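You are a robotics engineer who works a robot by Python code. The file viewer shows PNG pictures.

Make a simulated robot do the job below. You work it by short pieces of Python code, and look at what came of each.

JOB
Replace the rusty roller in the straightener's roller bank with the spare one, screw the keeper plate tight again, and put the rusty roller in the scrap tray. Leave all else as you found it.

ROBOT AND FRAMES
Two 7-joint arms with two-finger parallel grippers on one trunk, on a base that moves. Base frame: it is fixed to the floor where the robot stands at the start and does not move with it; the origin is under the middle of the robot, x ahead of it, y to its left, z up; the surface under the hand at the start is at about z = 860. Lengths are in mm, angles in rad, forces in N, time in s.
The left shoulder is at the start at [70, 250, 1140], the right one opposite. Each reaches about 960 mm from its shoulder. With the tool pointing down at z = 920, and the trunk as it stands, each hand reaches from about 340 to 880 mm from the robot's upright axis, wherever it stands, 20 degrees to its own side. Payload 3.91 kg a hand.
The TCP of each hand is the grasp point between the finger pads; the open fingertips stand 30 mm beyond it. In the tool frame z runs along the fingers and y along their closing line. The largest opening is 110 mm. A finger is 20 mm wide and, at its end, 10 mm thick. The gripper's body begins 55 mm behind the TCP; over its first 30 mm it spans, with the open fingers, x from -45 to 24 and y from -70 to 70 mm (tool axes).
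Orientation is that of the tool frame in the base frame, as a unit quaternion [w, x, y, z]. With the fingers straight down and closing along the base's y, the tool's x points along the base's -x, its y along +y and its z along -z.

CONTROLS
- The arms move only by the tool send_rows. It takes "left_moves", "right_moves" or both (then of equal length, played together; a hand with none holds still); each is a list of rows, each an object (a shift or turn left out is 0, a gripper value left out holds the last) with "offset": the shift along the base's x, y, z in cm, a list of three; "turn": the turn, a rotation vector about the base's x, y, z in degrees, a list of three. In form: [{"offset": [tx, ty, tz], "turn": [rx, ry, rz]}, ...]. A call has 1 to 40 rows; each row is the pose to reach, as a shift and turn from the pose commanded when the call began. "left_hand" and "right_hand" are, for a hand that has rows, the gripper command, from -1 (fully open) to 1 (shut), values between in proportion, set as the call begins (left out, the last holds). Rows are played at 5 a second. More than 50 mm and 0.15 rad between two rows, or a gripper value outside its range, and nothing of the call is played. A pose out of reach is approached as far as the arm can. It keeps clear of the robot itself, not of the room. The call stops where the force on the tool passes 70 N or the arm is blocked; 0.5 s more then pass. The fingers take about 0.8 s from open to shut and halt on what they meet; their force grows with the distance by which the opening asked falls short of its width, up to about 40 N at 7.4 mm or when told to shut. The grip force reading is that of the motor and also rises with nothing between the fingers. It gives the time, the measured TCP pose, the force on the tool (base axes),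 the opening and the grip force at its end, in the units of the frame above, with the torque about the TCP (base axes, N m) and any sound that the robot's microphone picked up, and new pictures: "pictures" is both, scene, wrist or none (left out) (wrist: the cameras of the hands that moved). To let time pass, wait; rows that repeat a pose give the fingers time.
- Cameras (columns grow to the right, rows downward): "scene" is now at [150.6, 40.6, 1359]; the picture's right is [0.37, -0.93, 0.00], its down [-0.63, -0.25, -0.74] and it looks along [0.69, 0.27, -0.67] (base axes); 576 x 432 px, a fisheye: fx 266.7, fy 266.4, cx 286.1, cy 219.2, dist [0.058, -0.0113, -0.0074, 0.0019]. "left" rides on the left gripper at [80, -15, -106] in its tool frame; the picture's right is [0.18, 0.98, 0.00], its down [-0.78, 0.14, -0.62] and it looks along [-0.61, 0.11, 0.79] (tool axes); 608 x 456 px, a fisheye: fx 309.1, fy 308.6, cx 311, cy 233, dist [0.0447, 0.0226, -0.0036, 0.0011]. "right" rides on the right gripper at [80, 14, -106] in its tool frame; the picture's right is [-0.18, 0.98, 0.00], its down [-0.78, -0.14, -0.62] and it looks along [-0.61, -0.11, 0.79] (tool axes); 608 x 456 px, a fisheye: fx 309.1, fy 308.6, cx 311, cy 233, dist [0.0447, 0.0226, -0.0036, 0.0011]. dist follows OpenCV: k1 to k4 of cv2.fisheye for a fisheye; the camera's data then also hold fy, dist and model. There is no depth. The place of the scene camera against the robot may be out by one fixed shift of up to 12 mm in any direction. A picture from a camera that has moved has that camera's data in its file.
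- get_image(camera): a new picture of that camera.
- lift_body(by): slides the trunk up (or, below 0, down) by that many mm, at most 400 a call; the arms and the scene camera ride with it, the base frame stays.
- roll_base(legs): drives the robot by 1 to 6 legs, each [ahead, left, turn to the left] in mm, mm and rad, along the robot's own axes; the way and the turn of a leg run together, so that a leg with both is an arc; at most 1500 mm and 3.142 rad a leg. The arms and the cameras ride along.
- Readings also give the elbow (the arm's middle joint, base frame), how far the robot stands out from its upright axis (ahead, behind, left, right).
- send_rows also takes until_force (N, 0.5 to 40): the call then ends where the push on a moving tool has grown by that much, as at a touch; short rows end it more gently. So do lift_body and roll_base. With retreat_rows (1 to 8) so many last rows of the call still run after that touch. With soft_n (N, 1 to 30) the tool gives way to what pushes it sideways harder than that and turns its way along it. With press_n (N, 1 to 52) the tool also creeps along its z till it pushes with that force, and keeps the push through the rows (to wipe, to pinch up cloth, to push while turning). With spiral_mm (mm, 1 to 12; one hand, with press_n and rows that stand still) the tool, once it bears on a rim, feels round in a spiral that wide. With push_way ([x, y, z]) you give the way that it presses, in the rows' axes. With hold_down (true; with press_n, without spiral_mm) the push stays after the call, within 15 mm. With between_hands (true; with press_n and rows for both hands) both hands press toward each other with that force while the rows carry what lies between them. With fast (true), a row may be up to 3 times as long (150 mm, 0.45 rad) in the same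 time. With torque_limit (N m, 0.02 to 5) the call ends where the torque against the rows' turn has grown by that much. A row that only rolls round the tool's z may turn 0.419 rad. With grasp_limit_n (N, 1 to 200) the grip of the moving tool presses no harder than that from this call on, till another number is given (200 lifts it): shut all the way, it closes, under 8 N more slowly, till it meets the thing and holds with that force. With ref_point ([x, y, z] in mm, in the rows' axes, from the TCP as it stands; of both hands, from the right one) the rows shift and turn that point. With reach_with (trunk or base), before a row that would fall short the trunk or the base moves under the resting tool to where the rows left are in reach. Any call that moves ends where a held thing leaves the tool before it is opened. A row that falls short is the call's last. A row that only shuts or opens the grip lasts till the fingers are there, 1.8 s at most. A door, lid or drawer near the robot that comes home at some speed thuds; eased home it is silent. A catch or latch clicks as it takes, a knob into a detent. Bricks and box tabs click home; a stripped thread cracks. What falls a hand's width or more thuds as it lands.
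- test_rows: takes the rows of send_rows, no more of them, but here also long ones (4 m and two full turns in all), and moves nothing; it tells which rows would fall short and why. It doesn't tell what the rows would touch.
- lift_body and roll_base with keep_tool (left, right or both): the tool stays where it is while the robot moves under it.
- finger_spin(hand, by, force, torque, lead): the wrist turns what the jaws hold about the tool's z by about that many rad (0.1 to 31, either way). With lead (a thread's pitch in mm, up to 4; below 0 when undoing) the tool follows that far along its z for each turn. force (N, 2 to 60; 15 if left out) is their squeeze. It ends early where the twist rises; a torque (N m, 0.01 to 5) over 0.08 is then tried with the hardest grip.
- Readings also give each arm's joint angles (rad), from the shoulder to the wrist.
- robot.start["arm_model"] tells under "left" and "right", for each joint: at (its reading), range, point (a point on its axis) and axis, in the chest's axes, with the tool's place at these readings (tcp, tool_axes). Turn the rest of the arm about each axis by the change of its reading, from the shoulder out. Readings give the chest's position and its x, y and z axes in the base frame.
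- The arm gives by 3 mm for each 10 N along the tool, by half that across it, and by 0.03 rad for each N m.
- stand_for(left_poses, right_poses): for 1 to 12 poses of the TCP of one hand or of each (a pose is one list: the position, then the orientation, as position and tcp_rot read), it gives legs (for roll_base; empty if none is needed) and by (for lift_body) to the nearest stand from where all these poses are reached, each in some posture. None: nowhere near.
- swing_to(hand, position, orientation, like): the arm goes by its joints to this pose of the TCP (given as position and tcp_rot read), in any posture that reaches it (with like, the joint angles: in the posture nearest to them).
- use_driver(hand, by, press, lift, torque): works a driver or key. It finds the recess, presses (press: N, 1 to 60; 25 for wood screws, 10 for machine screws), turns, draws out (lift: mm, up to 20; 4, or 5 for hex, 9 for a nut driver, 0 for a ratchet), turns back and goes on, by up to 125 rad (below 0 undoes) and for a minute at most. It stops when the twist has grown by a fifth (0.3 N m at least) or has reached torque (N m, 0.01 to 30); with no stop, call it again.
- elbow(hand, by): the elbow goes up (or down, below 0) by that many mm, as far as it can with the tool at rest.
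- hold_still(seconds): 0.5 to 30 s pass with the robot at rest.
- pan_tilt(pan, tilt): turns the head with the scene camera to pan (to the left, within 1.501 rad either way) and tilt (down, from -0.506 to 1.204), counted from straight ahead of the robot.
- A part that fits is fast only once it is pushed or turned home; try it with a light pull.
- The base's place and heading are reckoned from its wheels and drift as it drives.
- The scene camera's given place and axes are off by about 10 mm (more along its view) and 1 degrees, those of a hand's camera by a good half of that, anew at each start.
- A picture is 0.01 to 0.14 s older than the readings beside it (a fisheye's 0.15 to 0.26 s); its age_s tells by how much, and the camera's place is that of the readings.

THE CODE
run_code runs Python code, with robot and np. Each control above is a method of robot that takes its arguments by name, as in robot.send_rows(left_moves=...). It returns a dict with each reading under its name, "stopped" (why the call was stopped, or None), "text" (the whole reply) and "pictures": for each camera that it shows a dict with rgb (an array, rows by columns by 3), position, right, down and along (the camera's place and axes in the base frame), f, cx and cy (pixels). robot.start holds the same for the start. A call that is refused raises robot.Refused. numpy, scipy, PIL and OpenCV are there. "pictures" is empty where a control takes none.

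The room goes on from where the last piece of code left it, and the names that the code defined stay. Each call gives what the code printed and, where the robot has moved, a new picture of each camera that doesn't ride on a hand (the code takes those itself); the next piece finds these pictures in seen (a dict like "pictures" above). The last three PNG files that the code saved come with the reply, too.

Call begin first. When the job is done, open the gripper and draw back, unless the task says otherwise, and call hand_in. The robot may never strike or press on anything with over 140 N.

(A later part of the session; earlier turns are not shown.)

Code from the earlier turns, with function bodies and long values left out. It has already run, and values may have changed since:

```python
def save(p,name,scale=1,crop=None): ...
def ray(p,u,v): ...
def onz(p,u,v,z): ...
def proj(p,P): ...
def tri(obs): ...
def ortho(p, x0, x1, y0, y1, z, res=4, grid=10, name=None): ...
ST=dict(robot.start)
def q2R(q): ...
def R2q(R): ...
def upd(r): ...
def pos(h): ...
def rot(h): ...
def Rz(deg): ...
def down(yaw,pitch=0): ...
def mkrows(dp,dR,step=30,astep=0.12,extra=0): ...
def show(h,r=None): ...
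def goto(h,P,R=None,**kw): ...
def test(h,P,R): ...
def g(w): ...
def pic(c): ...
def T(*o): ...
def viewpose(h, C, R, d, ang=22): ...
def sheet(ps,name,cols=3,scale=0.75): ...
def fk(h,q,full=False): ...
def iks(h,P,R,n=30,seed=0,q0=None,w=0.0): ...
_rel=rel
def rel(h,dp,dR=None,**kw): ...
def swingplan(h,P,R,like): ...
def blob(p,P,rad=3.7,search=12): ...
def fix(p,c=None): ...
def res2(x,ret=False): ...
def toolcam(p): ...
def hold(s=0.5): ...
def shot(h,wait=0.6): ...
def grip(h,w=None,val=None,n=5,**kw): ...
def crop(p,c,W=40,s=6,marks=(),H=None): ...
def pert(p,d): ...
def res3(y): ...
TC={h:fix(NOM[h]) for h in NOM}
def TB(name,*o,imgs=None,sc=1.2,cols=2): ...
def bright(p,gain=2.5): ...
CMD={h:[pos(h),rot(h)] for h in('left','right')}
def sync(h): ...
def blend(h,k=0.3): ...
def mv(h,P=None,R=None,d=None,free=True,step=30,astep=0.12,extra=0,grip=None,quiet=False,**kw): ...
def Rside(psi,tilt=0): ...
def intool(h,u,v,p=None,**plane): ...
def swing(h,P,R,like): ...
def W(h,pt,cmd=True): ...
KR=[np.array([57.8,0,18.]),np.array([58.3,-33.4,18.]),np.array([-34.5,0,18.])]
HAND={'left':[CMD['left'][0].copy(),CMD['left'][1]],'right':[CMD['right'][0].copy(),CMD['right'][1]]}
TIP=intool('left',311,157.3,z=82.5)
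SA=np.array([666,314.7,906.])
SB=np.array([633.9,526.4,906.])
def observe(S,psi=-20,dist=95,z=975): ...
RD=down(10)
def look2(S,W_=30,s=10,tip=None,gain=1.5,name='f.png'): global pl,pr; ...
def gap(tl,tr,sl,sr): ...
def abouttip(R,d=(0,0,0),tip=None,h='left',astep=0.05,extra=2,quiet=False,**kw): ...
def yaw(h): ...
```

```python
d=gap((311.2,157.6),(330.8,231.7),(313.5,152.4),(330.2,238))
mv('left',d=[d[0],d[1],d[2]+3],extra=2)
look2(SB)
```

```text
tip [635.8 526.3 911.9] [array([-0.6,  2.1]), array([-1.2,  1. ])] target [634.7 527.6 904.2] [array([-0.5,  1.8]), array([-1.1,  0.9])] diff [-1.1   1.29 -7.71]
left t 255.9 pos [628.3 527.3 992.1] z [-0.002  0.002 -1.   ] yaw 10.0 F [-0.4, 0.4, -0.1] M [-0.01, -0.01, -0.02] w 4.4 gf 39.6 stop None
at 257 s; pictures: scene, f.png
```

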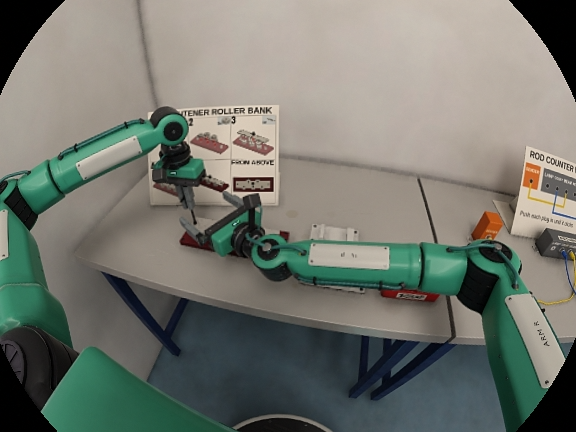

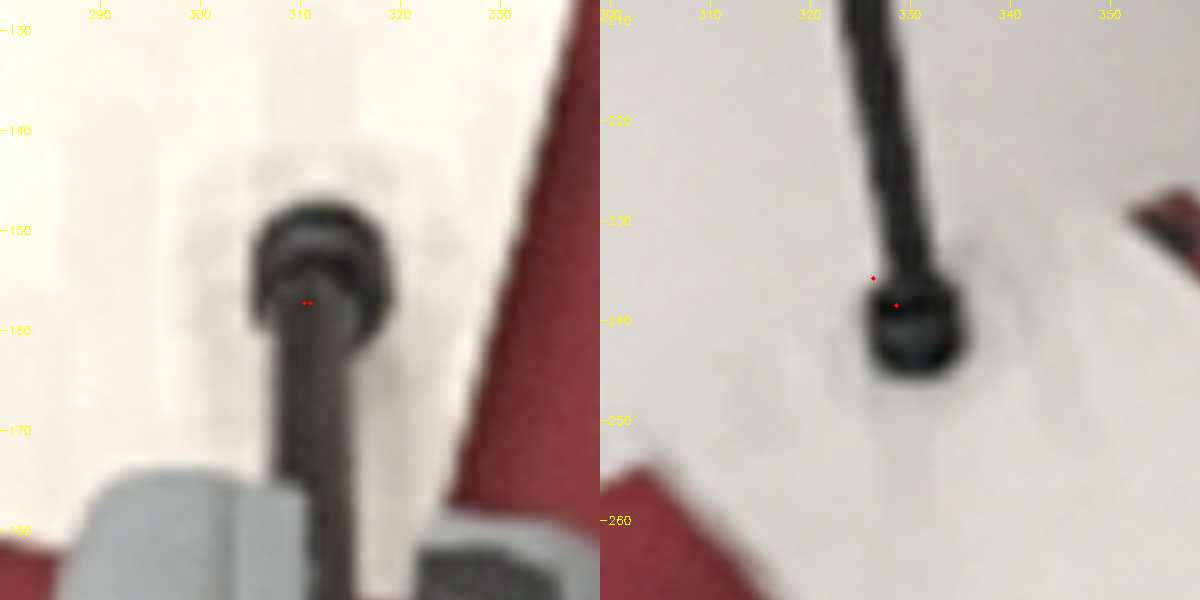

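```python
mv('left',d=[0.1,0.45,0],quiet=True)
ALIGN_B=CMD['left'][0].copy()
for k in range(10):
    mv('left',d=[0,0,-1],extra=3,free=False)
    if ST['left_ft_force'][2]>5: break
for k in range(16):
    abouttip(down(yaw('left')+4),extra=3)
    if ST['left_ft_force'][2]<2.5 or abs(ST['left_moment'][2])>0.12: break
```

```text
left t 257.9 pos [628.9 527.1 992.4] z [-0.002  0.002 -1.   ] yaw 10.0 F [0.3, -0.4, 0.2] M [-0.02, 0.0, -0.02] w 4.4 gf 40.1 stop None
left t 258.8 pos [630.2 526.1 991.3] z [-0.002  0.002 -1.   ] yaw 9.9 F [0.1, 1.0, -0.4] M [-0.02, 0.0, -0.05] w 4.4 gf 39.9 stop None
left t 259.7 pos [628.8 527.1 989.8] z [-0.002  0.002 -1.   ] yaw 10.0 F [-0.3, -0.2, -0.8] M [-0.05, 0.02, -0.03] w 4.4 gf 40.2 stop None
left t 260.6 pos [628.7 527.3 988.4] z [-0.004 -0.    -1.   ] yaw 10.0 F [-1.4, 0.1, 0.8] M [0.01, 0.07, 0.03] w 4.4 gf 39.8 stop None
left t 261.5 pos [628.5 527.7 987.3] z [-0.006  0.001 -1.   ] yaw 10.0 F [-1.9, -0.4, 0.3] M [-0.03, 0.09, 0.01] w 4.4 gf 40.3 stop None
left t 262.4 pos [628.9 527.3 985.7] z [-0.006  0.001 -1.   ] yaw 10.0 F [-1.5, 0.2, 1.1] M [0.04, 0.12, 0.01] w 4.4 gf 40.1 stop None
left t 263.3 pos [628.8 527.5 985.3] z [-0.004  0.002 -1.   ] yaw 9.9 F [-1.6, -0.4, 2.9] M [-0.08, 0.04, -0.02] w 4.4 gf 40.4 stop None
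left t 264.2 pos [628.8 527.3 985.3] z [-0.004  0.002 -1.   ] yaw 10.0 F [-1.1, 0.0, 3.6] M [0.0, 0.05, 0.02] w 4.4 gf 40.2 stop None
left t 265.1 pos [628.7 527.1 985.3] z [-0.002  0.004 -1.   ] yaw 10.1 F [-1.6, 0.9, 7.2] M [0.06, 0.08, 0.02] w 4.4 gf 40.3 stop None
left t 266.2 pos [628.4 527.5 985.3] z [ 0.002 -0.004 -1.   ] yaw 14.3 F [-1.0, 0.2, 7.3] M [-0.03, 0.07, -0.03] w 4.4 gf 39.9 stop None
left t 267.3 pos [628.8 527.  985.3] z [-0.004 -0.003 -1.   ] yaw 17.9 F [-2.0, -1.3, 6.4] M [-0.04, 0.06, 0.03] w 4.4 gf 40.1 stop None
left t 268.4 pos [628.3 527.3 985.8] z [ 0.006 -0.009 -1.   ] yaw 22.0 F [-1.8, -1.4, 6.4] M [-0.07, 0.07, -0.02] w 4.4 gf 40.2 stop None
left t 269.6 pos [628.7 527.  985.9] z [ 0.002 -0.008 -1.   ] yaw 26.2 F [-1.7, -1.5, 6.4] M [-0.05, 0.11, -0.01] w 4.4 gf 39.9 stop None
left t 270.7 pos [628.6 525.7 987.6] z [-0.    -0.006 -1.   ] yaw 29.9 F [-0.5, -1.3, 4.5] M [-0.08, 0.07, 0.01] w 4.4 gf 39.9 stop None
left t 271.8 pos [628.4 525.2 987.6] z [ 0.001 -0.004 -1.   ] yaw 34.3 F [-0.5, -1.3, 5.5] M [-0.09, 0.07, -0.02] w 4.4 gf 40.2 stop None
left t 272.9 pos [629.4 525.3 986.1] z [ 0.003 -0.003 -1.   ] yaw 38.1 F [-0.8, -0.9, 7.8] M [-0.06, 0.04, -0.03] w 4.4 gf 40.0 stop None
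left t 274.0 pos [629.6 525.5 986.1] z [ 0.001 -0.008 -1.   ] yaw 41.9 F [-1.8, -3.2, 6.5] M [-0.11, 0.04, -0.03] w 4.4 gf 39.5 stop None
left t 275.1 pos [629.9 524.8 986.1] z [ 0.002 -0.004 -1.   ] yaw 46.1 F [-0.1, -1.3, 6.5] M [-0.05, 0.01, 0.01] w 4.4 gf 40.1 stop None
left t 276.2 pos [630.1 524.4 984.8] z [ 0.004 -0.005 -1.   ] yaw 50.3 F [-1.0, -1.3, 7.3] M [-0.08, 0.03, -0.01] w 4.4 gf 40.1 stop None
left t 277.3 pos [630.4 524.4 984.9] z [ 0.004 -0.007 -1.   ] yaw 54.3 F [-0.4, -1.6, 7.1] M [-0.12, 0.01, 0.01] w 4.4 gf 40.1 stop None
left t 278.4 pos [629.2 524.5 986. ] z [ 0.001 -0.011 -1.   ] yaw 57.9 F [-0.8, -2.4, 6.5] M [-0.12, 0.0, 0.01] w 4.4 gf 39.6 stop None
left t 279.5 pos [630.2 524.1 986.5] z [ 0.003 -0.001 -1.   ] yaw 62.0 F [-0.9, -1.3, 6.0] M [-0.08, 0.05, -0.04] w 4.4 gf 39.8 stop None
left t 280.6 pos [630.5 524.3 986.5] z [-0.    -0.007 -1.   ] yaw 66.0 F [-0.6, -2.6, 6.3] M [-0.14, 0.02, -0.03] w 4.4 gf 39.7 stop None
left t 281.7 pos [630.7 524.2 986.5] z [ 0.003 -0.008 -1.   ] yaw 70.0 F [-0.1, -2.7, 4.4] M [-0.17, 0.0, -0.02] w 4.4 gf 39.8 stop None
left t 282.8 pos [631.9 524.  986. ] z [ 0.002 -0.006 -1.   ] yaw 73.9 F [-0.5, -1.5, 7.1] M [-0.1, 0.0, 0.03] w 4.4 gf 40.2 stop None
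at 283 s; pictures: scene
```

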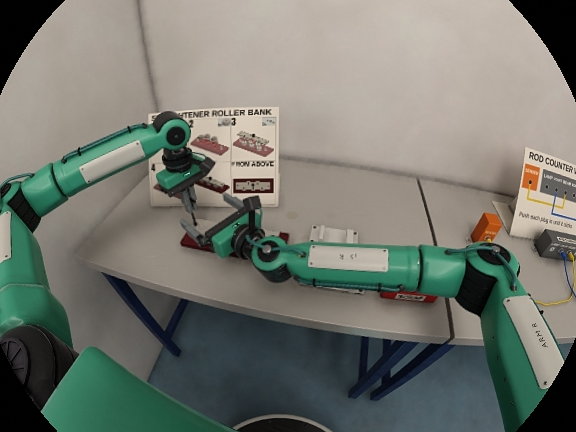

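```python
look2(SB,40,7)
abouttip(down(22),extra=3,astep=0.1)
for k in range(14):
    abouttip(down(yaw('left')-3),extra=4)
    if abs(ST['left_moment'][2])>0.15: break
```

```text
left t 286.1 pos [628.9 526.9 985.5] z [ 0.004 -0.011 -1.   ] yaw 22.4 F [-1.0, -0.8, 5.6] M [-0.14, 0.04, -0.01] w 4.4 gf 39.9 stop None
left t 287.4 pos [629.3 526.8 985.5] z [ 0.001 -0.006 -1.   ] yaw 19.2 F [-0.9, -0.8, 8.0] M [-0.02, 0.09, -0.01] w 4.4 gf 40.0 stop None
left t 288.7 pos [629.  526.4 986. ] z [ 0.006  0.001 -1.   ] yaw 16.7 F [-0.7, 0.0, 6.6] M [0.04, 0.03, -0.01] w 4.4 gf 39.6 stop None
left t 290.0 pos [628.4 526.8 986.5] z [ 0.002 -0.004 -1.   ] yaw 13.3 F [-1.5, -1.3, 7.9] M [-0.07, 0.11, -0.03] w 4.4 gf 40.5 stop None
left t 291.3 pos [628.6 527.2 986.5] z [ 0.    -0.004 -1.   ] yaw 10.3 F [-2.1, -0.8, 6.3] M [-0.04, 0.12, -0.01] w 4.4 gf 40.3 stop None
left t 292.6 pos [628.9 527.  986.5] z [-0.004 -0.    -1.   ] yaw 7.6 F [-1.7, -0.4, 6.0] M [0.03, 0.06, 0.0] w 4.4 gf 39.9 stop None
left t 293.9 pos [628.3 527.6 985.8] z [ 0.    -0.006 -1.   ] yaw 4.2 F [-2.1, 0.4, 6.5] M [-0.05, 0.09, 0.0] w 4.4 gf 39.6 stop None
left t 295.2 pos [628.5 527.9 985.8] z [-0.002 -0.004 -1.   ] yaw 1.3 F [-2.1, -1.5, 7.6] M [-0.05, 0.03, 0.0] w 4.4 gf 40.1 stop None
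left t 296.5 pos [627.9 527.4 985.6] z [ 0.008 -0.006 -1.   ] yaw -1.4 F [-1.3, -1.9, 6.7] M [-0.08, 0.07, 0.01] w 4.4 gf 39.9 stop None
left t 297.8 pos [628.4 527.3 985.7] z [ 0.  0. -1.] yaw -4.7 F [-0.4, -1.1, 5.0] M [-0.03, 0.08, -0.04] w 4.4 gf 39.9 stop None
left t 299.1 pos [628.6 529.2 985.6] z [-0.    -0.004 -1.   ] yaw -7.6 F [-1.2, -0.1, 7.2] M [0.05, 0.16, 0.02] w 4.4 gf 39.6 stop None
left t 300.4 pos [628.3 529.7 985.5] z [ 0.006 -0.005 -1.   ] yaw -10.7 F [-1.3, -1.1, 7.6] M [-0.06, 0.05, 0.01] w 4.4 gf 40.0 stop None
left t 301.7 pos [628.5 529.7 985.6] z [ 0.002 -0.002 -1.   ] yaw -13.4 F [-1.7, 0.0, 6.8] M [-0.03, 0.04, -0.04] w 4.4 gf 40.2 stop None
left t 303.0 pos [628.4 529.  985.8] z [-0.001 -0.006 -1.   ] yaw -16.7 F [-1.1, 0.0, 6.7] M [-0.04, 0.03, -0.01] w 4.4 gf 40.2 stop None
left t 304.3 pos [628.7 529.1 985.8] z [-0.001 -0.006 -1.   ] yaw -19.8 F [-1.6, 1.2, 7.6] M [0.05, 0.07, 0.02] w 4.4 gf 40.1 stop None
at 304 s; pictures: scene, f.png
```

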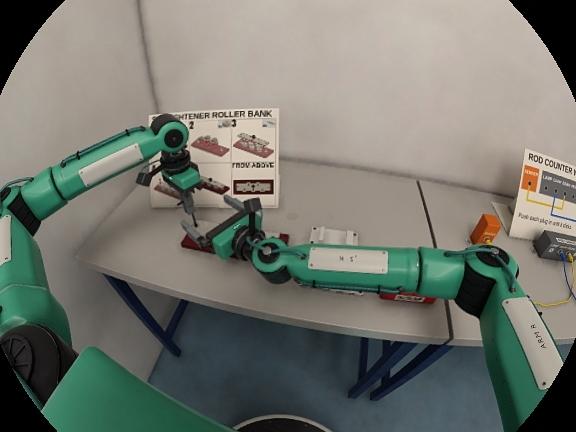

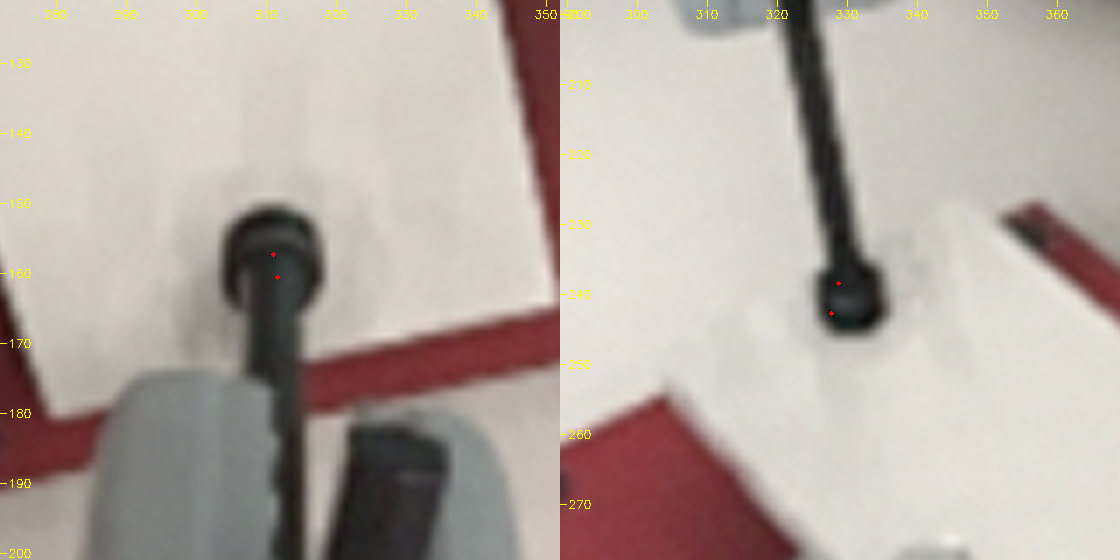

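```python
for k in range(8):
    r=abouttip(down(yaw('left')-15),extra=3,torque_limit=0.12)
    if r['stopped'] or abs(ST['left_moment'][2])>0.12: break
print(r['text'])
look2(SB,40,7)
```

```text
left t 307.4 pos [629.5 531.2 985.2] z [-0.004 -0.001 -1.   ] yaw -34.4 F [-1.4, 0.3, 5.6] M [0.03, 0.07, 0.03] w 4.4 gf 40.0 stop None
left t 311.4 pos [629.3 531.  986.1] z [ 0.003 -0.003 -1.   ] yaw -49.5 F [-2.0, 0.0, 6.9] M [0.04, 0.1, 0.03] w 4.4 gf 40.3 stop None
left t 312.6 pos [629.5 530.9 986.1] z [ 0.  0. -1.] yaw -53.8 F [0.0, 0.6, 0.9] M [0.09, 0.09, 0.0] w 4.4 gf 40.4 stop stopped in row 3 (left hand): the torque grew by the amount asked; the commanded pose is now the measured one
time_s: 312.6
left_position: [629.5, 530.9, 986.1]
left_tcp_rot: [0.0, 0.453, 0.892, 0.0]
left_ft_force: [0.0, 0.6, 0.9]
left_moment: [0.09, 0.09, 0.0]
left_gripper_width: 4.4
left_grasp_force: 40.4
left_joint angles: [1.478, 1.29, -1.412, 1.843, 1.56, -1.642, -0.384]
left_elbow: [305.1, 703.9, 1152.0]
right_position: [596.1, 427.5, 1003.1]
right_tcp_rot: [-0.404, 0.58, 0.405, 0.58]
right_ft_force: [-0.2, 0.6, -0.4]
right_moment: [-0.03, -0.02, 0.0]
right_gripper_width: 110.1
right_grasp_force: 0.0
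right_joint angles: [1.354, -0.093, -1.766, 1.571, -0.545, -0.508, -1.208]
right_elbow: [553.5, -117.1, 1072.2]
left joints allow a turn about the tool's z of: [2.618, -3.316]
trunk travel left (down, up): [-595.0, 345.0]
robot x, y, heading: [98.8, 78.0, -0.002]
stands out: [588.0, 290.0, 705.0, 312.0]
chest position: [103.2, 82.4, 1160.7]
chest axes: [[1.0, -0.0057, -0.0035], [0.0057, 1.0, -0.0024], [0.0035, 0.0024, 1.0]]
head pan, tilt: [0.375, 0.737]
stopped in row 3 (left hand): the torque grew by the amount asked; the commanded pose is now the measured one
at 313 s; pictures: scene, f.png
```

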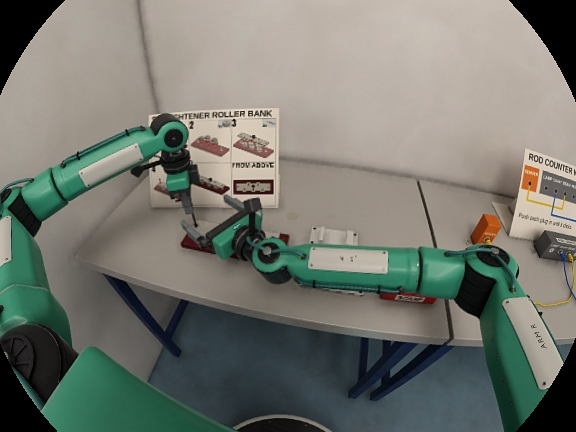

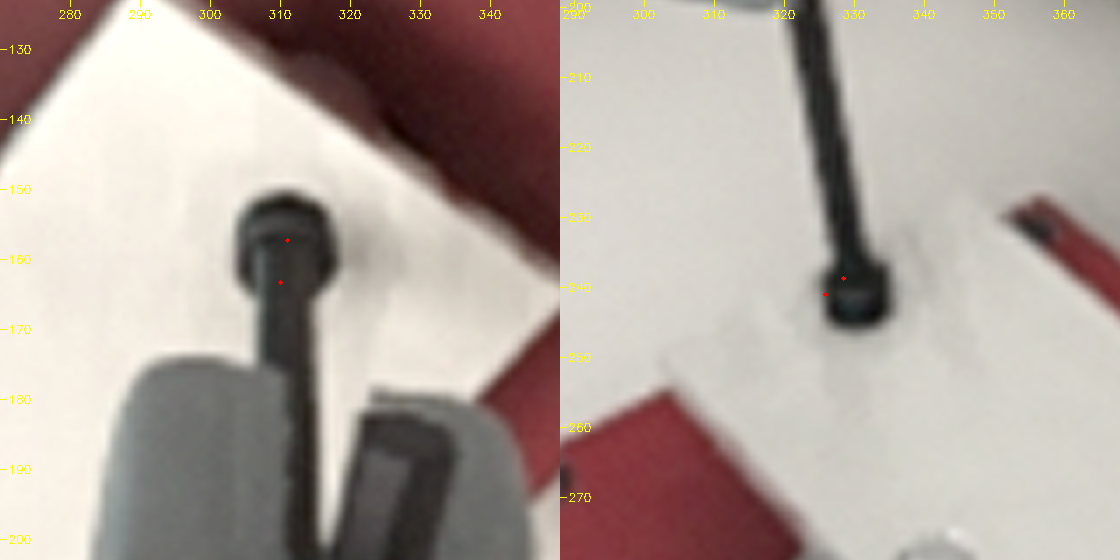

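```python
mv('left',d=[0,0,-1.7],extra=3,free=False)
for k in range(16):
    abouttip(down(yaw('left')-2),extra=5)
    if abs(ST['left_moment'][2])>0.2: break
```

```text
left t 314.1 pos [629.4 531.1 986.1] z [ 0.003 -0.004 -1.   ] yaw -53.9 F [0.1, -1.0, 2.8] M [-0.1, 0.06, 0.02] w 4.4 gf 40.2 stop None
left t 315.5 pos [629.6 531.5 986.1] z [ 0.004 -0.005 -1.   ] yaw -55.7 F [0.4, -1.5, 4.0] M [-0.06, 0.0, 0.02] w 4.4 gf 40.2 stop None
left t 316.8 pos [629.5 531.1 986.1] z [ 0.004  0.003 -1.   ] yaw -57.7 F [-0.6, 1.0, 3.5] M [0.04, 0.06, 0.07] w 4.4 gf 40.4 stop None
left t 318.1 pos [629.7 531.5 986.1] z [ 0.004 -0.005 -1.   ] yaw -59.7 F [-0.1, 0.2, 3.2] M [-0.1, 0.0, 0.04] w 4.4 gf 40.6 stop None
left t 319.4 pos [630.2 533.2 984.8] z [ 0.006 -0.006 -1.   ] yaw -61.8 F [0.9, -0.8, 4.0] M [-0.05, -0.01, 0.05] w 4.4 gf 40.1 stop None
left t 320.7 pos [630.6 533.  984.8] z [ 0.002 -0.004 -1.   ] yaw -63.6 F [-1.2, -0.1, 3.4] M [0.04, 0.06, 0.13] w 4.4 gf 40.4 stop None
left t 322.0 pos [630.1 533.  984.8] z [ 0.009 -0.004 -1.   ] yaw -65.7 F [1.8, 0.8, 3.9] M [-0.01, -0.12, 0.1] w 4.4 gf 39.7 stop None
left t 323.3 pos [630.  532.8 984.8] z [ 0.012 -0.001 -1.   ] yaw -67.6 F [2.0, 1.0, 4.2] M [0.07, -0.08, 0.11] w 4.4 gf 40.2 stop None
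left t 324.6 pos [631.4 533.1 985.9] z [ 0.003 -0.002 -1.   ] yaw -69.9 F [-0.7, 0.2, 4.0] M [0.05, 0.09, 0.08] w 4.4 gf 39.8 stop None
left t 325.9 pos [631.7 533.1 985.9] z [ 0.002 -0.001 -1.   ] yaw -71.6 F [-0.4, 0.5, 3.6] M [0.02, 0.07, 0.07] w 4.4 gf 40.6 stop None
left t 327.3 pos [631.4 532.8 985.9] z [ 0.008  0.004 -1.   ] yaw -73.7 F [0.1, 0.7, 3.3] M [0.03, -0.02, 0.07] w 4.4 gf 39.9 stop None
left t 328.6 pos [631.7 532.8 985.9] z [ 0.005  0.004 -1.   ] yaw -75.7 F [-0.8, 1.1, 4.0] M [0.0, 0.08, 0.08] w 4.4 gf 39.8 stop None
left t 329.9 pos [631.8 532.5 986. ] z [ 0.001  0.002 -1.   ] yaw -77.7 F [-2.4, 1.6, 4.6] M [0.03, 0.1, 0.14] w 4.4 gf 39.7 stop None
left t 331.3 pos [632.2 532.8 986. ] z [-0.001 -0.002 -1.   ] yaw -79.7 F [-1.8, 1.2, 3.1] M [0.06, 0.05, 0.06] w 4.4 gf 39.8 stop None
left t 332.7 pos [631.7 532.5 986. ] z [ 0.006  0.    -1.   ] yaw -81.6 F [-0.4, 0.9, 2.7] M [0.05, 0.02, 0.1] w 4.4 gf 40.1 stop None
left t 334.1 pos [631.6 532.3 986. ] z [ 0.007  0.002 -1.   ] yaw -83.8 F [1.0, 1.6, 3.2] M [0.08, -0.04, 0.09] w 4.4 gf 40.0 stop None
left t 335.4 pos [634.2 532.7 984.8] z [ 0.003  0.    -1.   ] yaw -85.5 F [-0.9, 1.4, 3.0] M [0.07, 0.03, 0.07] w 4.4 gf 39.8 stop None
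at 335 s; pictures: scene
```

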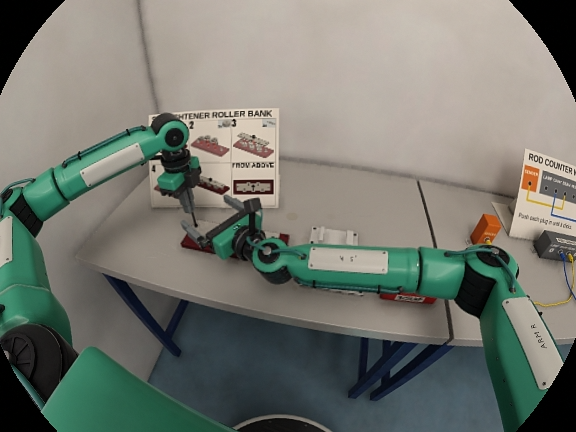

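```python
for k in range(14):
    abouttip(down(yaw('left')-5),extra=6)
    if abs(ST['left_moment'][2])>0.3: break
look2(SB,50,6); print(ST['left_joint angles'])
```

```text
left t 337.1 pos [634.  533.1 984.8] z [ 0.006 -0.006 -1.   ] yaw -90.5 F [-0.5, 0.6, 5.1] M [0.08, -0.03, 0.1] w 4.4 gf 40.4 stop None
left t 338.8 pos [634.2 533.  984.8] z [ 0.011 -0.003 -1.   ] yaw -95.6 F [1.2, 1.4, 3.4] M [0.08, -0.06, 0.13] w 4.4 gf 40.1 stop None
left t 340.5 pos [633.9 532.1 986.4] z [ 0.005 -0.006 -1.   ] yaw -100.7 F [1.1, 1.0, 3.1] M [0.09, 0.0, 0.17] w 4.4 gf 39.8 stop None
left t 342.3 pos [634.  531.8 986.4] z [ 0.006 -0.001 -1.   ] yaw -105.7 F [1.8, 2.0, 4.0] M [0.08, -0.06, 0.11] w 4.4 gf 40.4 stop None
left t 344.0 pos [634.9 532.4 985.6] z [ 0.004 -0.002 -1.   ] yaw -111.0 F [1.0, 1.4, 4.2] M [0.1, -0.03, 0.08] w 4.4 gf 40.5 stop None
left t 345.9 pos [635.  532.1 985.6] z [ 0.006  0.001 -1.   ] yaw -115.7 F [1.6, 1.7, 4.2] M [0.1, -0.06, 0.13] w 4.4 gf 40.3 stop None
left t 347.6 pos [635.1 532.5 985.6] z [ 0.008 -0.007 -1.   ] yaw -120.5 F [2.1, 0.3, 2.7] M [-0.02, -0.09, 0.2] w 4.5 gf 39.8 stop None
left t 349.2 pos [635.  531.9 985.5] z [ 0.007 -0.01  -1.   ] yaw -125.6 F [0.2, 0.3, 3.6] M [-0.01, -0.01, 0.18] w 4.5 gf 39.6 stop None
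left t 350.9 pos [635.3 531.7 986.3] z [ 0.009 -0.005 -1.   ] yaw -130.6 F [2.1, 2.4, 3.2] M [0.11, -0.08, 0.23] w 4.5 gf 39.6 stop None
left t 352.6 pos [635.6 531.4 986.3] z [ 0.006 -0.004 -1.   ] yaw -135.4 F [3.3, 2.0, 3.3] M [0.12, -0.11, 0.16] w 4.5 gf 39.9 stop None
left t 354.4 pos [635.9 530.6 985.6] z [ 0.008 -0.006 -1.   ] yaw -140.6 F [1.4, 2.7, 3.1] M [0.07, -0.07, 0.17] w 4.5 gf 40.0 stop None
left t 356.1 pos [636.  530.8 985.5] z [ 0.007 -0.01  -1.   ] yaw -145.4 F [3.4, 1.7, 3.3] M [0.01, -0.1, 0.27] w 4.5 gf 40.0 stop None
left t 357.8 pos [636.3 530.2 985.5] z [ 0.006 -0.009 -1.   ] yaw -150.3 F [4.4, 1.4, 2.1] M [-0.05, -0.06, 0.35] w 4.5 gf 40.0 stop None
[1.419, 1.276, -1.339, 1.829, 1.55, -1.655, -2.073]
at 358 s; pictures: scene, f.png
```

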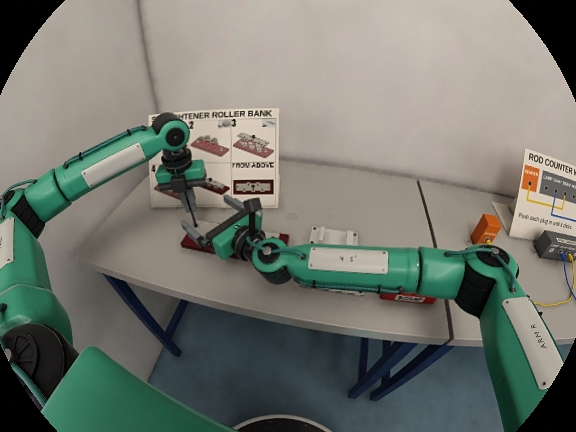

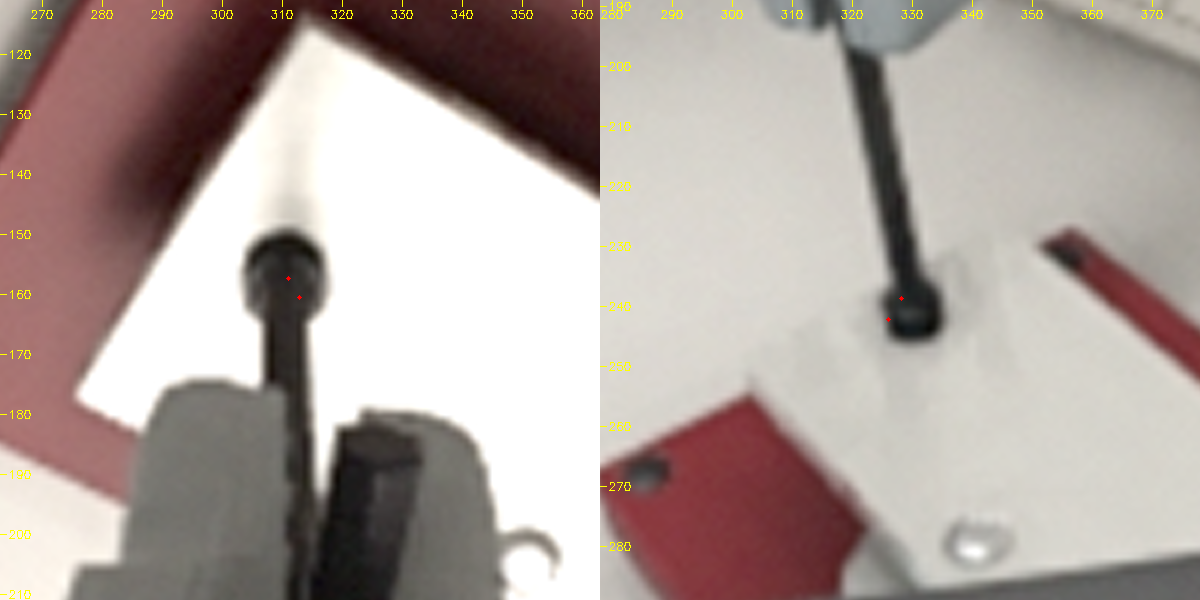

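```python
mv('left',d=[0.7,0.3,-1],extra=3,free=False)
for st in [2]*8+[5]*6+[15]*6:
    abouttip(down(yaw('left')+st),extra=5)
```

```text
left t 359.3 pos [636.3 530.3 985.5] z [ 0.004 -0.009 -1.   ] yaw -150.5 F [1.3, 0.6, 5.4] M [-0.02, -0.05, 0.2] w 4.5 gf 40.0 stop None
left t 360.6 pos [636.1 530.5 985.5] z [ 0.007 -0.009 -1.   ] yaw -148.8 F [1.2, 1.0, 8.9] M [0.02, 0.04, 0.15] w 4.4 gf 40.3 stop None
left t 361.9 pos [637.8 530.8 985.1] z [-0.005 -0.004 -1.   ] yaw -147.1 F [-0.8, 0.8, 7.4] M [0.04, 0.03, 0.01] w 4.4 gf 39.7 stop None
left t 363.2 pos [637.5 531.  985.1] z [-0.001 -0.003 -1.   ] yaw -145.2 F [0.5, -0.4, 7.6] M [0.03, -0.02, 0.05] w 4.4 gf 40.6 stop None
left t 364.5 pos [636.  529.9 985.5] z [ 0.001 -0.004 -1.   ] yaw -143.2 F [0.8, 1.3, 6.5] M [0.04, -0.08, 0.0] w 4.4 gf 40.0 stop None
left t 365.8 pos [635.7 530.  985.5] z [ 0.004 -0.005 -1.   ] yaw -141.2 F [1.1, 0.2, 8.7] M [0.0, -0.06, -0.03] w 4.4 gf 39.9 stop None
left t 367.1 pos [635.6 531.5 985.6] z [ 0.008 -0.005 -1.   ] yaw -139.2 F [1.6, 0.7, 5.6] M [0.02, 0.0, 0.0] w 4.4 gf 39.6 stop None
left t 368.4 pos [635.6 531.9 985.6] z [ 0.005 -0.007 -1.   ] yaw -137.2 F [1.2, 0.4, 7.8] M [0.05, -0.02, -0.01] w 4.4 gf 39.7 stop None
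left t 369.7 pos [635.3 532.  985.6] z [ 0.008 -0.01  -1.   ] yaw -135.1 F [0.4, 1.5, 7.9] M [0.03, -0.02, -0.02] w 4.4 gf 40.0 stop None
left t 371.2 pos [635.7 531.8 985.6] z [-0.002 -0.001 -1.   ] yaw -130.4 F [0.5, 2.0, 7.6] M [0.12, 0.09, -0.19] w 4.4 gf 40.5 stop None
left t 372.7 pos [634.9 531.  985.5] z [-0.002 -0.005 -1.   ] yaw -125.5 F [-1.3, 1.6, 7.7] M [0.09, 0.16, -0.21] w 4.4 gf 40.2 stop None
left t 374.2 pos [634.4 531.5 985.4] z [ 0.001 -0.009 -1.   ] yaw -120.4 F [-1.1, 1.2, 5.0] M [-0.01, 0.13, -0.07] w 4.4 gf 40.1 stop None
left t 375.7 pos [634.4 531.2 985.5] z [-0.003 -0.002 -1.   ] yaw -115.6 F [-1.6, 1.5, 5.8] M [0.06, 0.14, -0.16] w 4.4 gf 39.9 stop None
left t 377.3 pos [633.5 532.1 984.8] z [ 0.001 -0.009 -1.   ] yaw -110.4 F [-1.1, -0.7, 5.3] M [-0.01, 0.08, -0.12] w 4.4 gf 39.5 stop None
left t 378.8 pos [633.1 531.8 984.9] z [ 0.004 -0.002 -1.   ] yaw -105.1 F [-1.5, 0.6, 5.9] M [0.02, 0.18, -0.15] w 4.4 gf 39.7 stop None
left t 381.1 pos [633.5 533.  986.2] z [-0.003 -0.006 -1.   ] yaw -90.4 F [-0.9, 1.3, 8.3] M [0.05, 0.16, -0.13] w 4.4 gf 39.9 stop None
left t 383.4 pos [632.4 532.1 985.6] z [ 0.001 -0.006 -1.   ] yaw -75.6 F [-1.9, -0.3, 7.1] M [-0.08, 0.11, -0.08] w 4.4 gf 39.7 stop None
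left t 385.7 pos [630.1 531.9 986. ] z [ 0.006 -0.001 -1.   ] yaw -60.3 F [-0.7, -1.0, 6.1] M [-0.12, 0.02, -0.09] w 4.4 gf 40.1 stop None
left t 388.0 pos [630.1 531.7 986.1] z [-0.003 -0.007 -1.   ] yaw -45.3 F [-2.2, 0.0, 7.0] M [-0.1, 0.17, -0.12] w 4.4 gf 40.4 stop None
left t 390.3 pos [628.  530.7 985.4] z [ 0.003 -0.005 -1.   ] yaw -30.1 F [-0.9, -0.3, 5.2] M [-0.07, 0.05, -0.02] w 4.4 gf 39.9 stop None
left t 392.6 pos [629.9 529.6 985.5] z [ 0.006 -0.001 -1.   ] yaw -15.2 F [-2.0, -2.9, 4.9] M [-0.12, 0.04, -0.04] w 4.4 gf 39.9 stop None
at 393 s; pictures: scene
```

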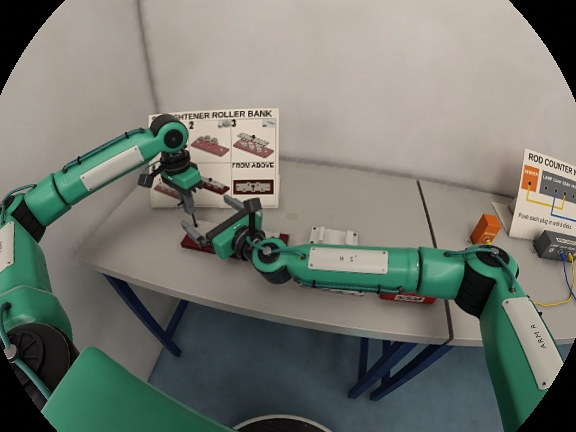

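```python
abouttip(down(70),astep=0.1,extra=2)
SEAT_B=[pos('left').copy(),rot('left')]
mv('left',d=[0,0,10],step=2,free=False); mv('left',d=[0,0,60])
PRh,RRh=HAND['right']; PLh,RLh=HAND['left']
mv('right',[585,250,1010])
mv('right',PRh+RRh.apply([0,0,-55]),RRh,grip=g(40))
mv('left',PLh+[0,120,10],RLh)
mv('left',PLh,RLh,step=15)
mv('right',PRh,RRh,step=8,until_force=4)
pl=fix(shot('left')); pr=fix(shot('right',0))
sheet([crop(pl,(310,190),80,4),crop(pr,(300,190),80,4,[proj(TC['right'],k) for k in([0,0,18],[-20,0,18],[-34.5,0,18])])],'f.png',2,1)
```

```text
left t 396.1 pos [631.8 525.7 985.2] z [ 0.006 -0.001 -1.   ] yaw 69.6 F [0.3, -3.8, 7.7] M [-0.16, -0.03, -0.02] w 4.4 gf 39.9 stop None
left t 397.4 pos [630.7 525.5 992.6] z [-0.     0.007 -1.   ] yaw 69.8 F [0.7, -0.6, -0.6] M [-0.01, 0.01, 0.02] w 4.4 gf 39.4 stop None
left t 398.3 pos [ 629.3  525.8 1053.5] z [ 0.001  0.006 -1.   ] yaw 69.8 F [-0.1, 0.8, -0.7] M [0.01, 0.0, -0.02] w 4.4 gf 39.9 stop None
right t 400.6 pos [ 584.   247.4 1011.9] z [0.345 0.939 0.   ] yaw -10.1 F [-0.1, -0.5, -0.9] M [0.02, -0.01, 0.01] w 110.1 gf 0.1 stop None
right t 401.9 pos [ 582.2  143.2 1010. ] z [0.501 0.865 0.002] yaw 134.0 F [-0.9, 0.1, 0.3] M [0.01, 0.01, -0.03] w 40.1 gf 0.0 stop None
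left t 405.5 pos [ 614.4  330.1 1067.6] z [-0.001  0.002 -1.   ] yaw -30.1 F [0.6, 0.7, -1.5] M [-0.02, -0.02, -0.02] w 4.4 gf 40.8 stop None
left t 407.7 pos [ 617.2  207.5 1057.4] z [-0.003  0.005 -1.   ] yaw -29.9 F [0.0, 0.3, -0.4] M [0.0, -0.04, -0.02] w 4.4 gf 40.0 stop None
right t 411.0 pos [ 610.   189.5 1010.8] z [0.502 0.865 0.001] yaw 119.9 F [-0.5, 0.2, 0.3] M [0.03, -0.01, 0.0] w 40.1 gf 0.1 stop None
at 412 s; pictures: scene, f.png
```

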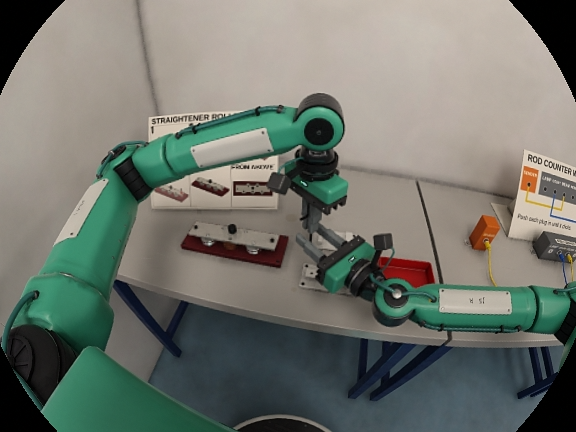

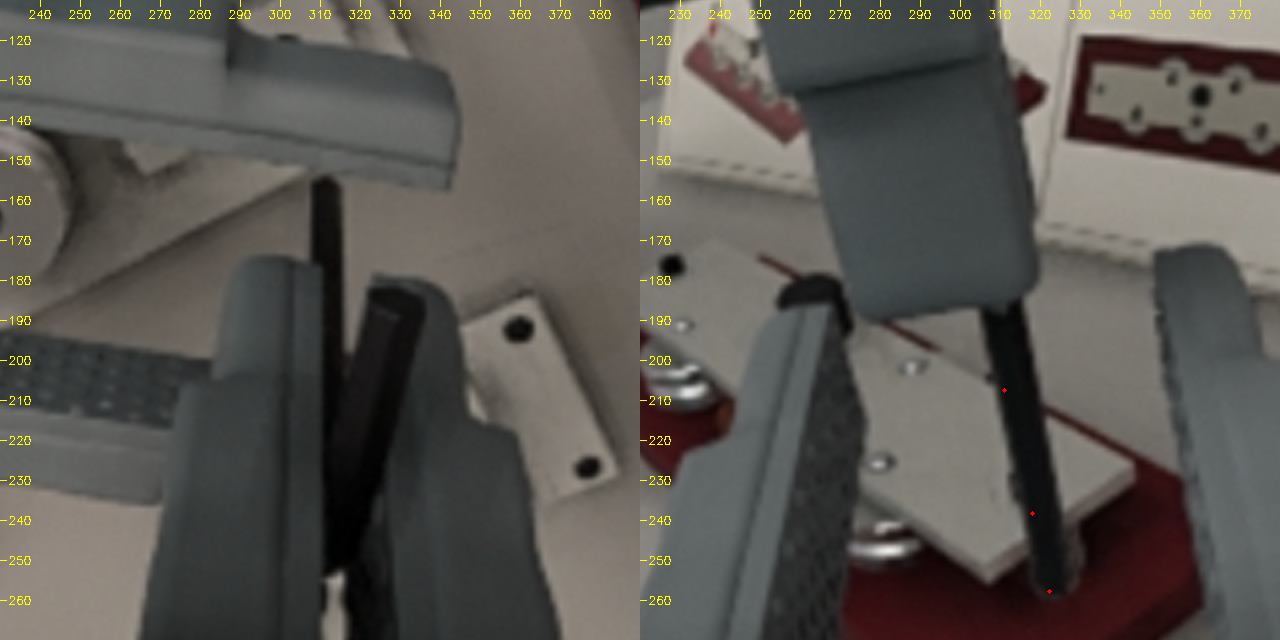

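```python
mv('left',d=[-1.5,0.85,0],extra=2)
grip('right',10,n=4); grip('right',val=1.0,n=5); show('left')
if 2<ST['right_gripper_width']<7:
    grip('left',30,n=5)
    mv('left',d=[0,0,60],step=10)
    pl=fix(shot('left')); pr=fix(shot('right',0)); show('right')
    sheet([crop(pl,(310,170),110,3),crop(pr,(290,170),110,3,[proj(TC['right'],k) for k in KR])],'f.png',2,1)
```

```text
left t 412.3 pos [ 615.3  208.7 1057.5] z [-0.001  0.004 -1.   ] yaw -30.0 F [-0.1, 0.1, 0.2] M [0.01, -0.01, 0.0] w 4.4 gf 39.9 stop None
right t 413.7 pos [ 610.5  189.6 1011.3] z [ 0.5    0.866 -0.006] yaw -105.0 F [-1.7, 0.1, 0.7] M [0.0, 0.01, 0.0] w 9.7 gf 0.2 stop None
right t 415.1 pos [ 610.5  189.8 1011.2] z [0.499 0.867 0.   ] yaw 0.0 F [-0.7, -0.3, 0.9] M [-0.03, 0.14, 0.07] w 4.2 gf 40.4 stop None
left t 415.1 pos [ 615.5  208.5 1057.5] z [ 0.005  0.003 -1.   ] yaw -29.9 F [0.6, 0.0, -0.5] M [-0.01, -0.15, 0.01] w 4.4 gf 39.8 stop None
left t 416.5 pos [ 613.6  208.8 1058.1] z [ 0.005  0.003 -1.   ] yaw -29.9 F [-0.4, 0.0, -0.6] M [0.01, -0.03, 0.01] w 30.4 gf 0.1 stop None
left t 418.2 pos [ 614.3  209.2 1116.6] z [ 0.005  0.003 -1.   ] yaw -30.0 F [-1.2, -0.4, 0.8] M [0.01, -0.03, 0.01] w 30.4 gf 0.1 stop None
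right t 418.8 pos [ 611.4  190.7 1009.7] z [0.498 0.867 0.002] yaw 3.5 F [-0.4, 0.0, 0.4] M [0.03, -0.02, -0.03] w 4.2 gf 39.9 stop None
at 419 s; pictures: scene, f.png
```

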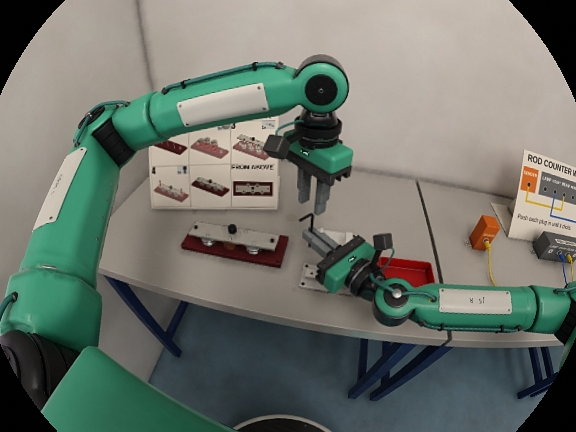

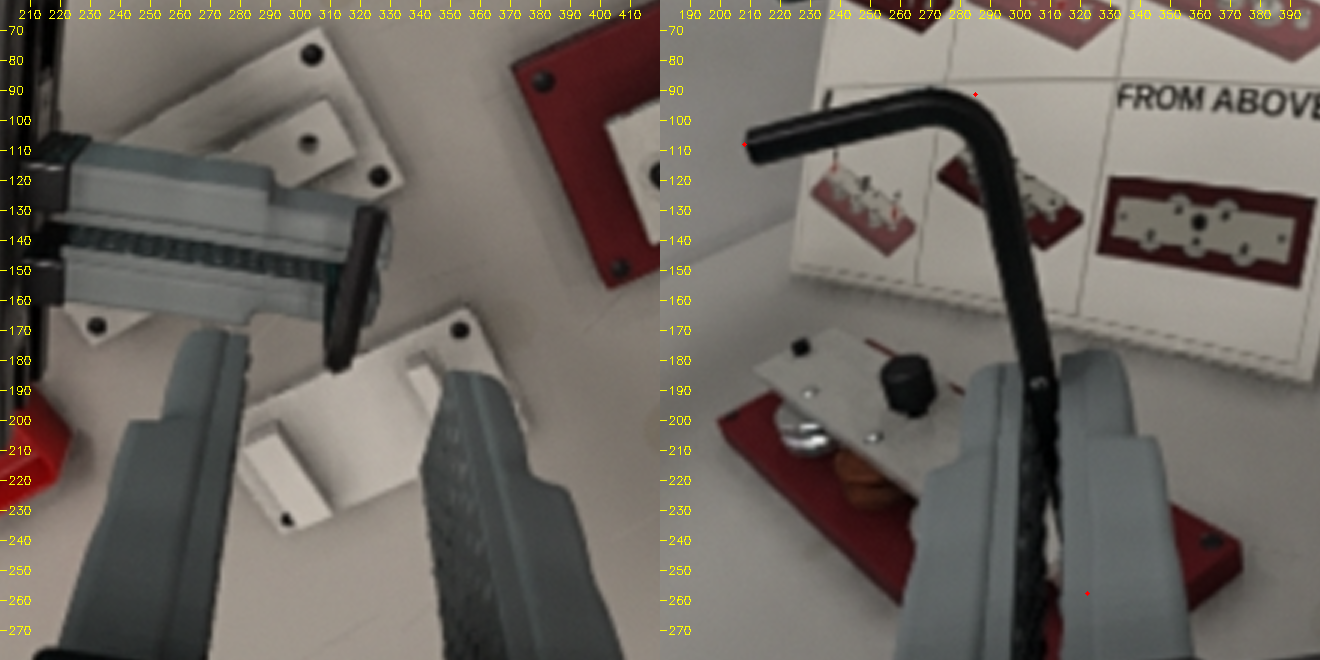

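```python
def observe(S,psi=-25,dist=160,z=980,lat=45):
    R=Rside(psi); P=np.array(S,float)-R.apply([0,lat,dist]); P[2]=z; mv('right',P,R)
SA=np.array([665.7,315.0,906.]); SB=np.array([632.8,528.0,906.])
mv('left',[640,320,1100],RD,grip=g(22))
observe(SA,z=975)
mv('left',[SA[0],SA[1],945],RD,step=20)
TIP0=np.array([0,0,30.])
pl=fix(shot('left')); pr=fix(shot('right',0))
def two(Wl=45,Wr=45,S=None,ml=(),mr=(),gain=1.3,cl=(313,180),name='f.png',s=7):
    global pl,pr
    pl=fix(shot('left')); pr=fix(shot('right',0))
    sheet([crop(bright(pl,gain),cl,Wl,s,[proj(TC['left'],m) for m in ml]),crop(bright(pr,gain),proj(pr,S),Wl,s,[proj(pr,m) for m in mr])],name,2,1)
two(S=SA,ml=[[0,0,39],[0,0,45]],mr=[SA])
```

```text
left t 420.5 pos [ 638.8  318.8 1099.7] z [-0.002 -0.002 -1.   ] yaw 10.1 F [0.3, 0.0, -0.1] M [0.01, -0.03, -0.01] w 22.4 gf 0.2 stop None
right t 421.4 pos [557.5 188.3 974.5] z [ 0.425  0.905 -0.002] yaw -57.6 F [-0.5, -0.1, -0.1] M [0.01, 0.0, -0.02] w 4.2 gf 40.2 stop None
left t 423.6 pos [665.2 314.8 945.9] z [-0.002 -0.002 -1.   ] yaw 10.0 F [-0.2, 0.0, -0.1] M [0.02, 0.01, -0.02] w 22.4 gf 0.1 stop None
at 425 s; pictures: scene, f.png
```

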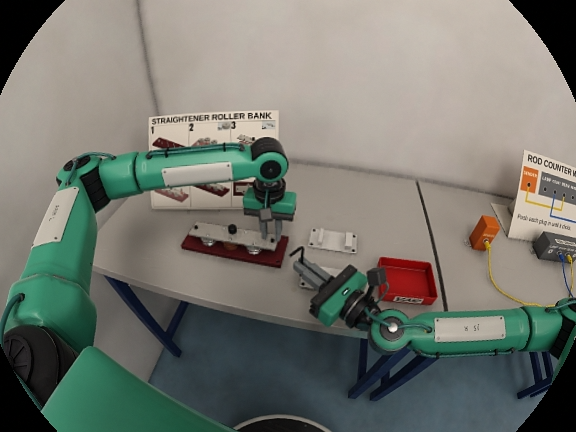

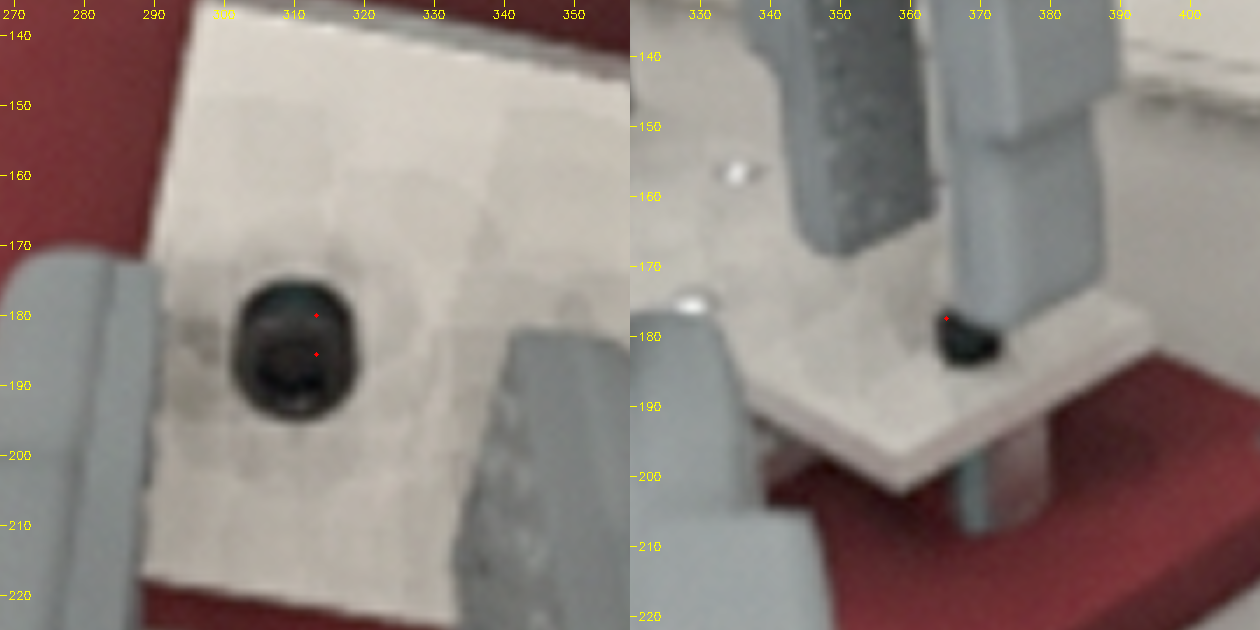

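```python
e=intool('left',310,185,z=43); print(e)
d=CMD['left'][1].apply([e[0],e[1],0])
mv('left',d=d+[0,0,-10],step=5)
def touch(h,dz,F=3,step=1.0,**kw):
    r=mv(h,d=[0,0,-dz],step=step,until_force=F,free=False,**kw); return r
r=touch('left',10)
two(S=SA,ml=[[0,0,30],[0,0,24]],mr=[SA],cl=(313,200))
```

```text
[-2.20562627 -1.24022617 43.        ]
left t 425.6 pos [667.1 316.5 934.9] z [-0.002 -0.002 -1.   ] yaw 10.0 F [0.1, 1.1, -0.4] M [-0.06, 0.0, 0.01] w 22.4 gf 0.1 stop None
left t 427.5 pos [668.1 314.3 930.5] z [ 0.    -0.002 -1.   ] yaw 10.0 F [0.4, 0.0, -0.3] M [0.0, -0.04, 0.0] w 22.3 gf 0.0 stop stopped in row 7 (left hand): the force on the tool changed by as much as was asked; the commanded pose now lies on the row's line, as far along as the tool got
at 428 s; pictures: scene, f.png
```

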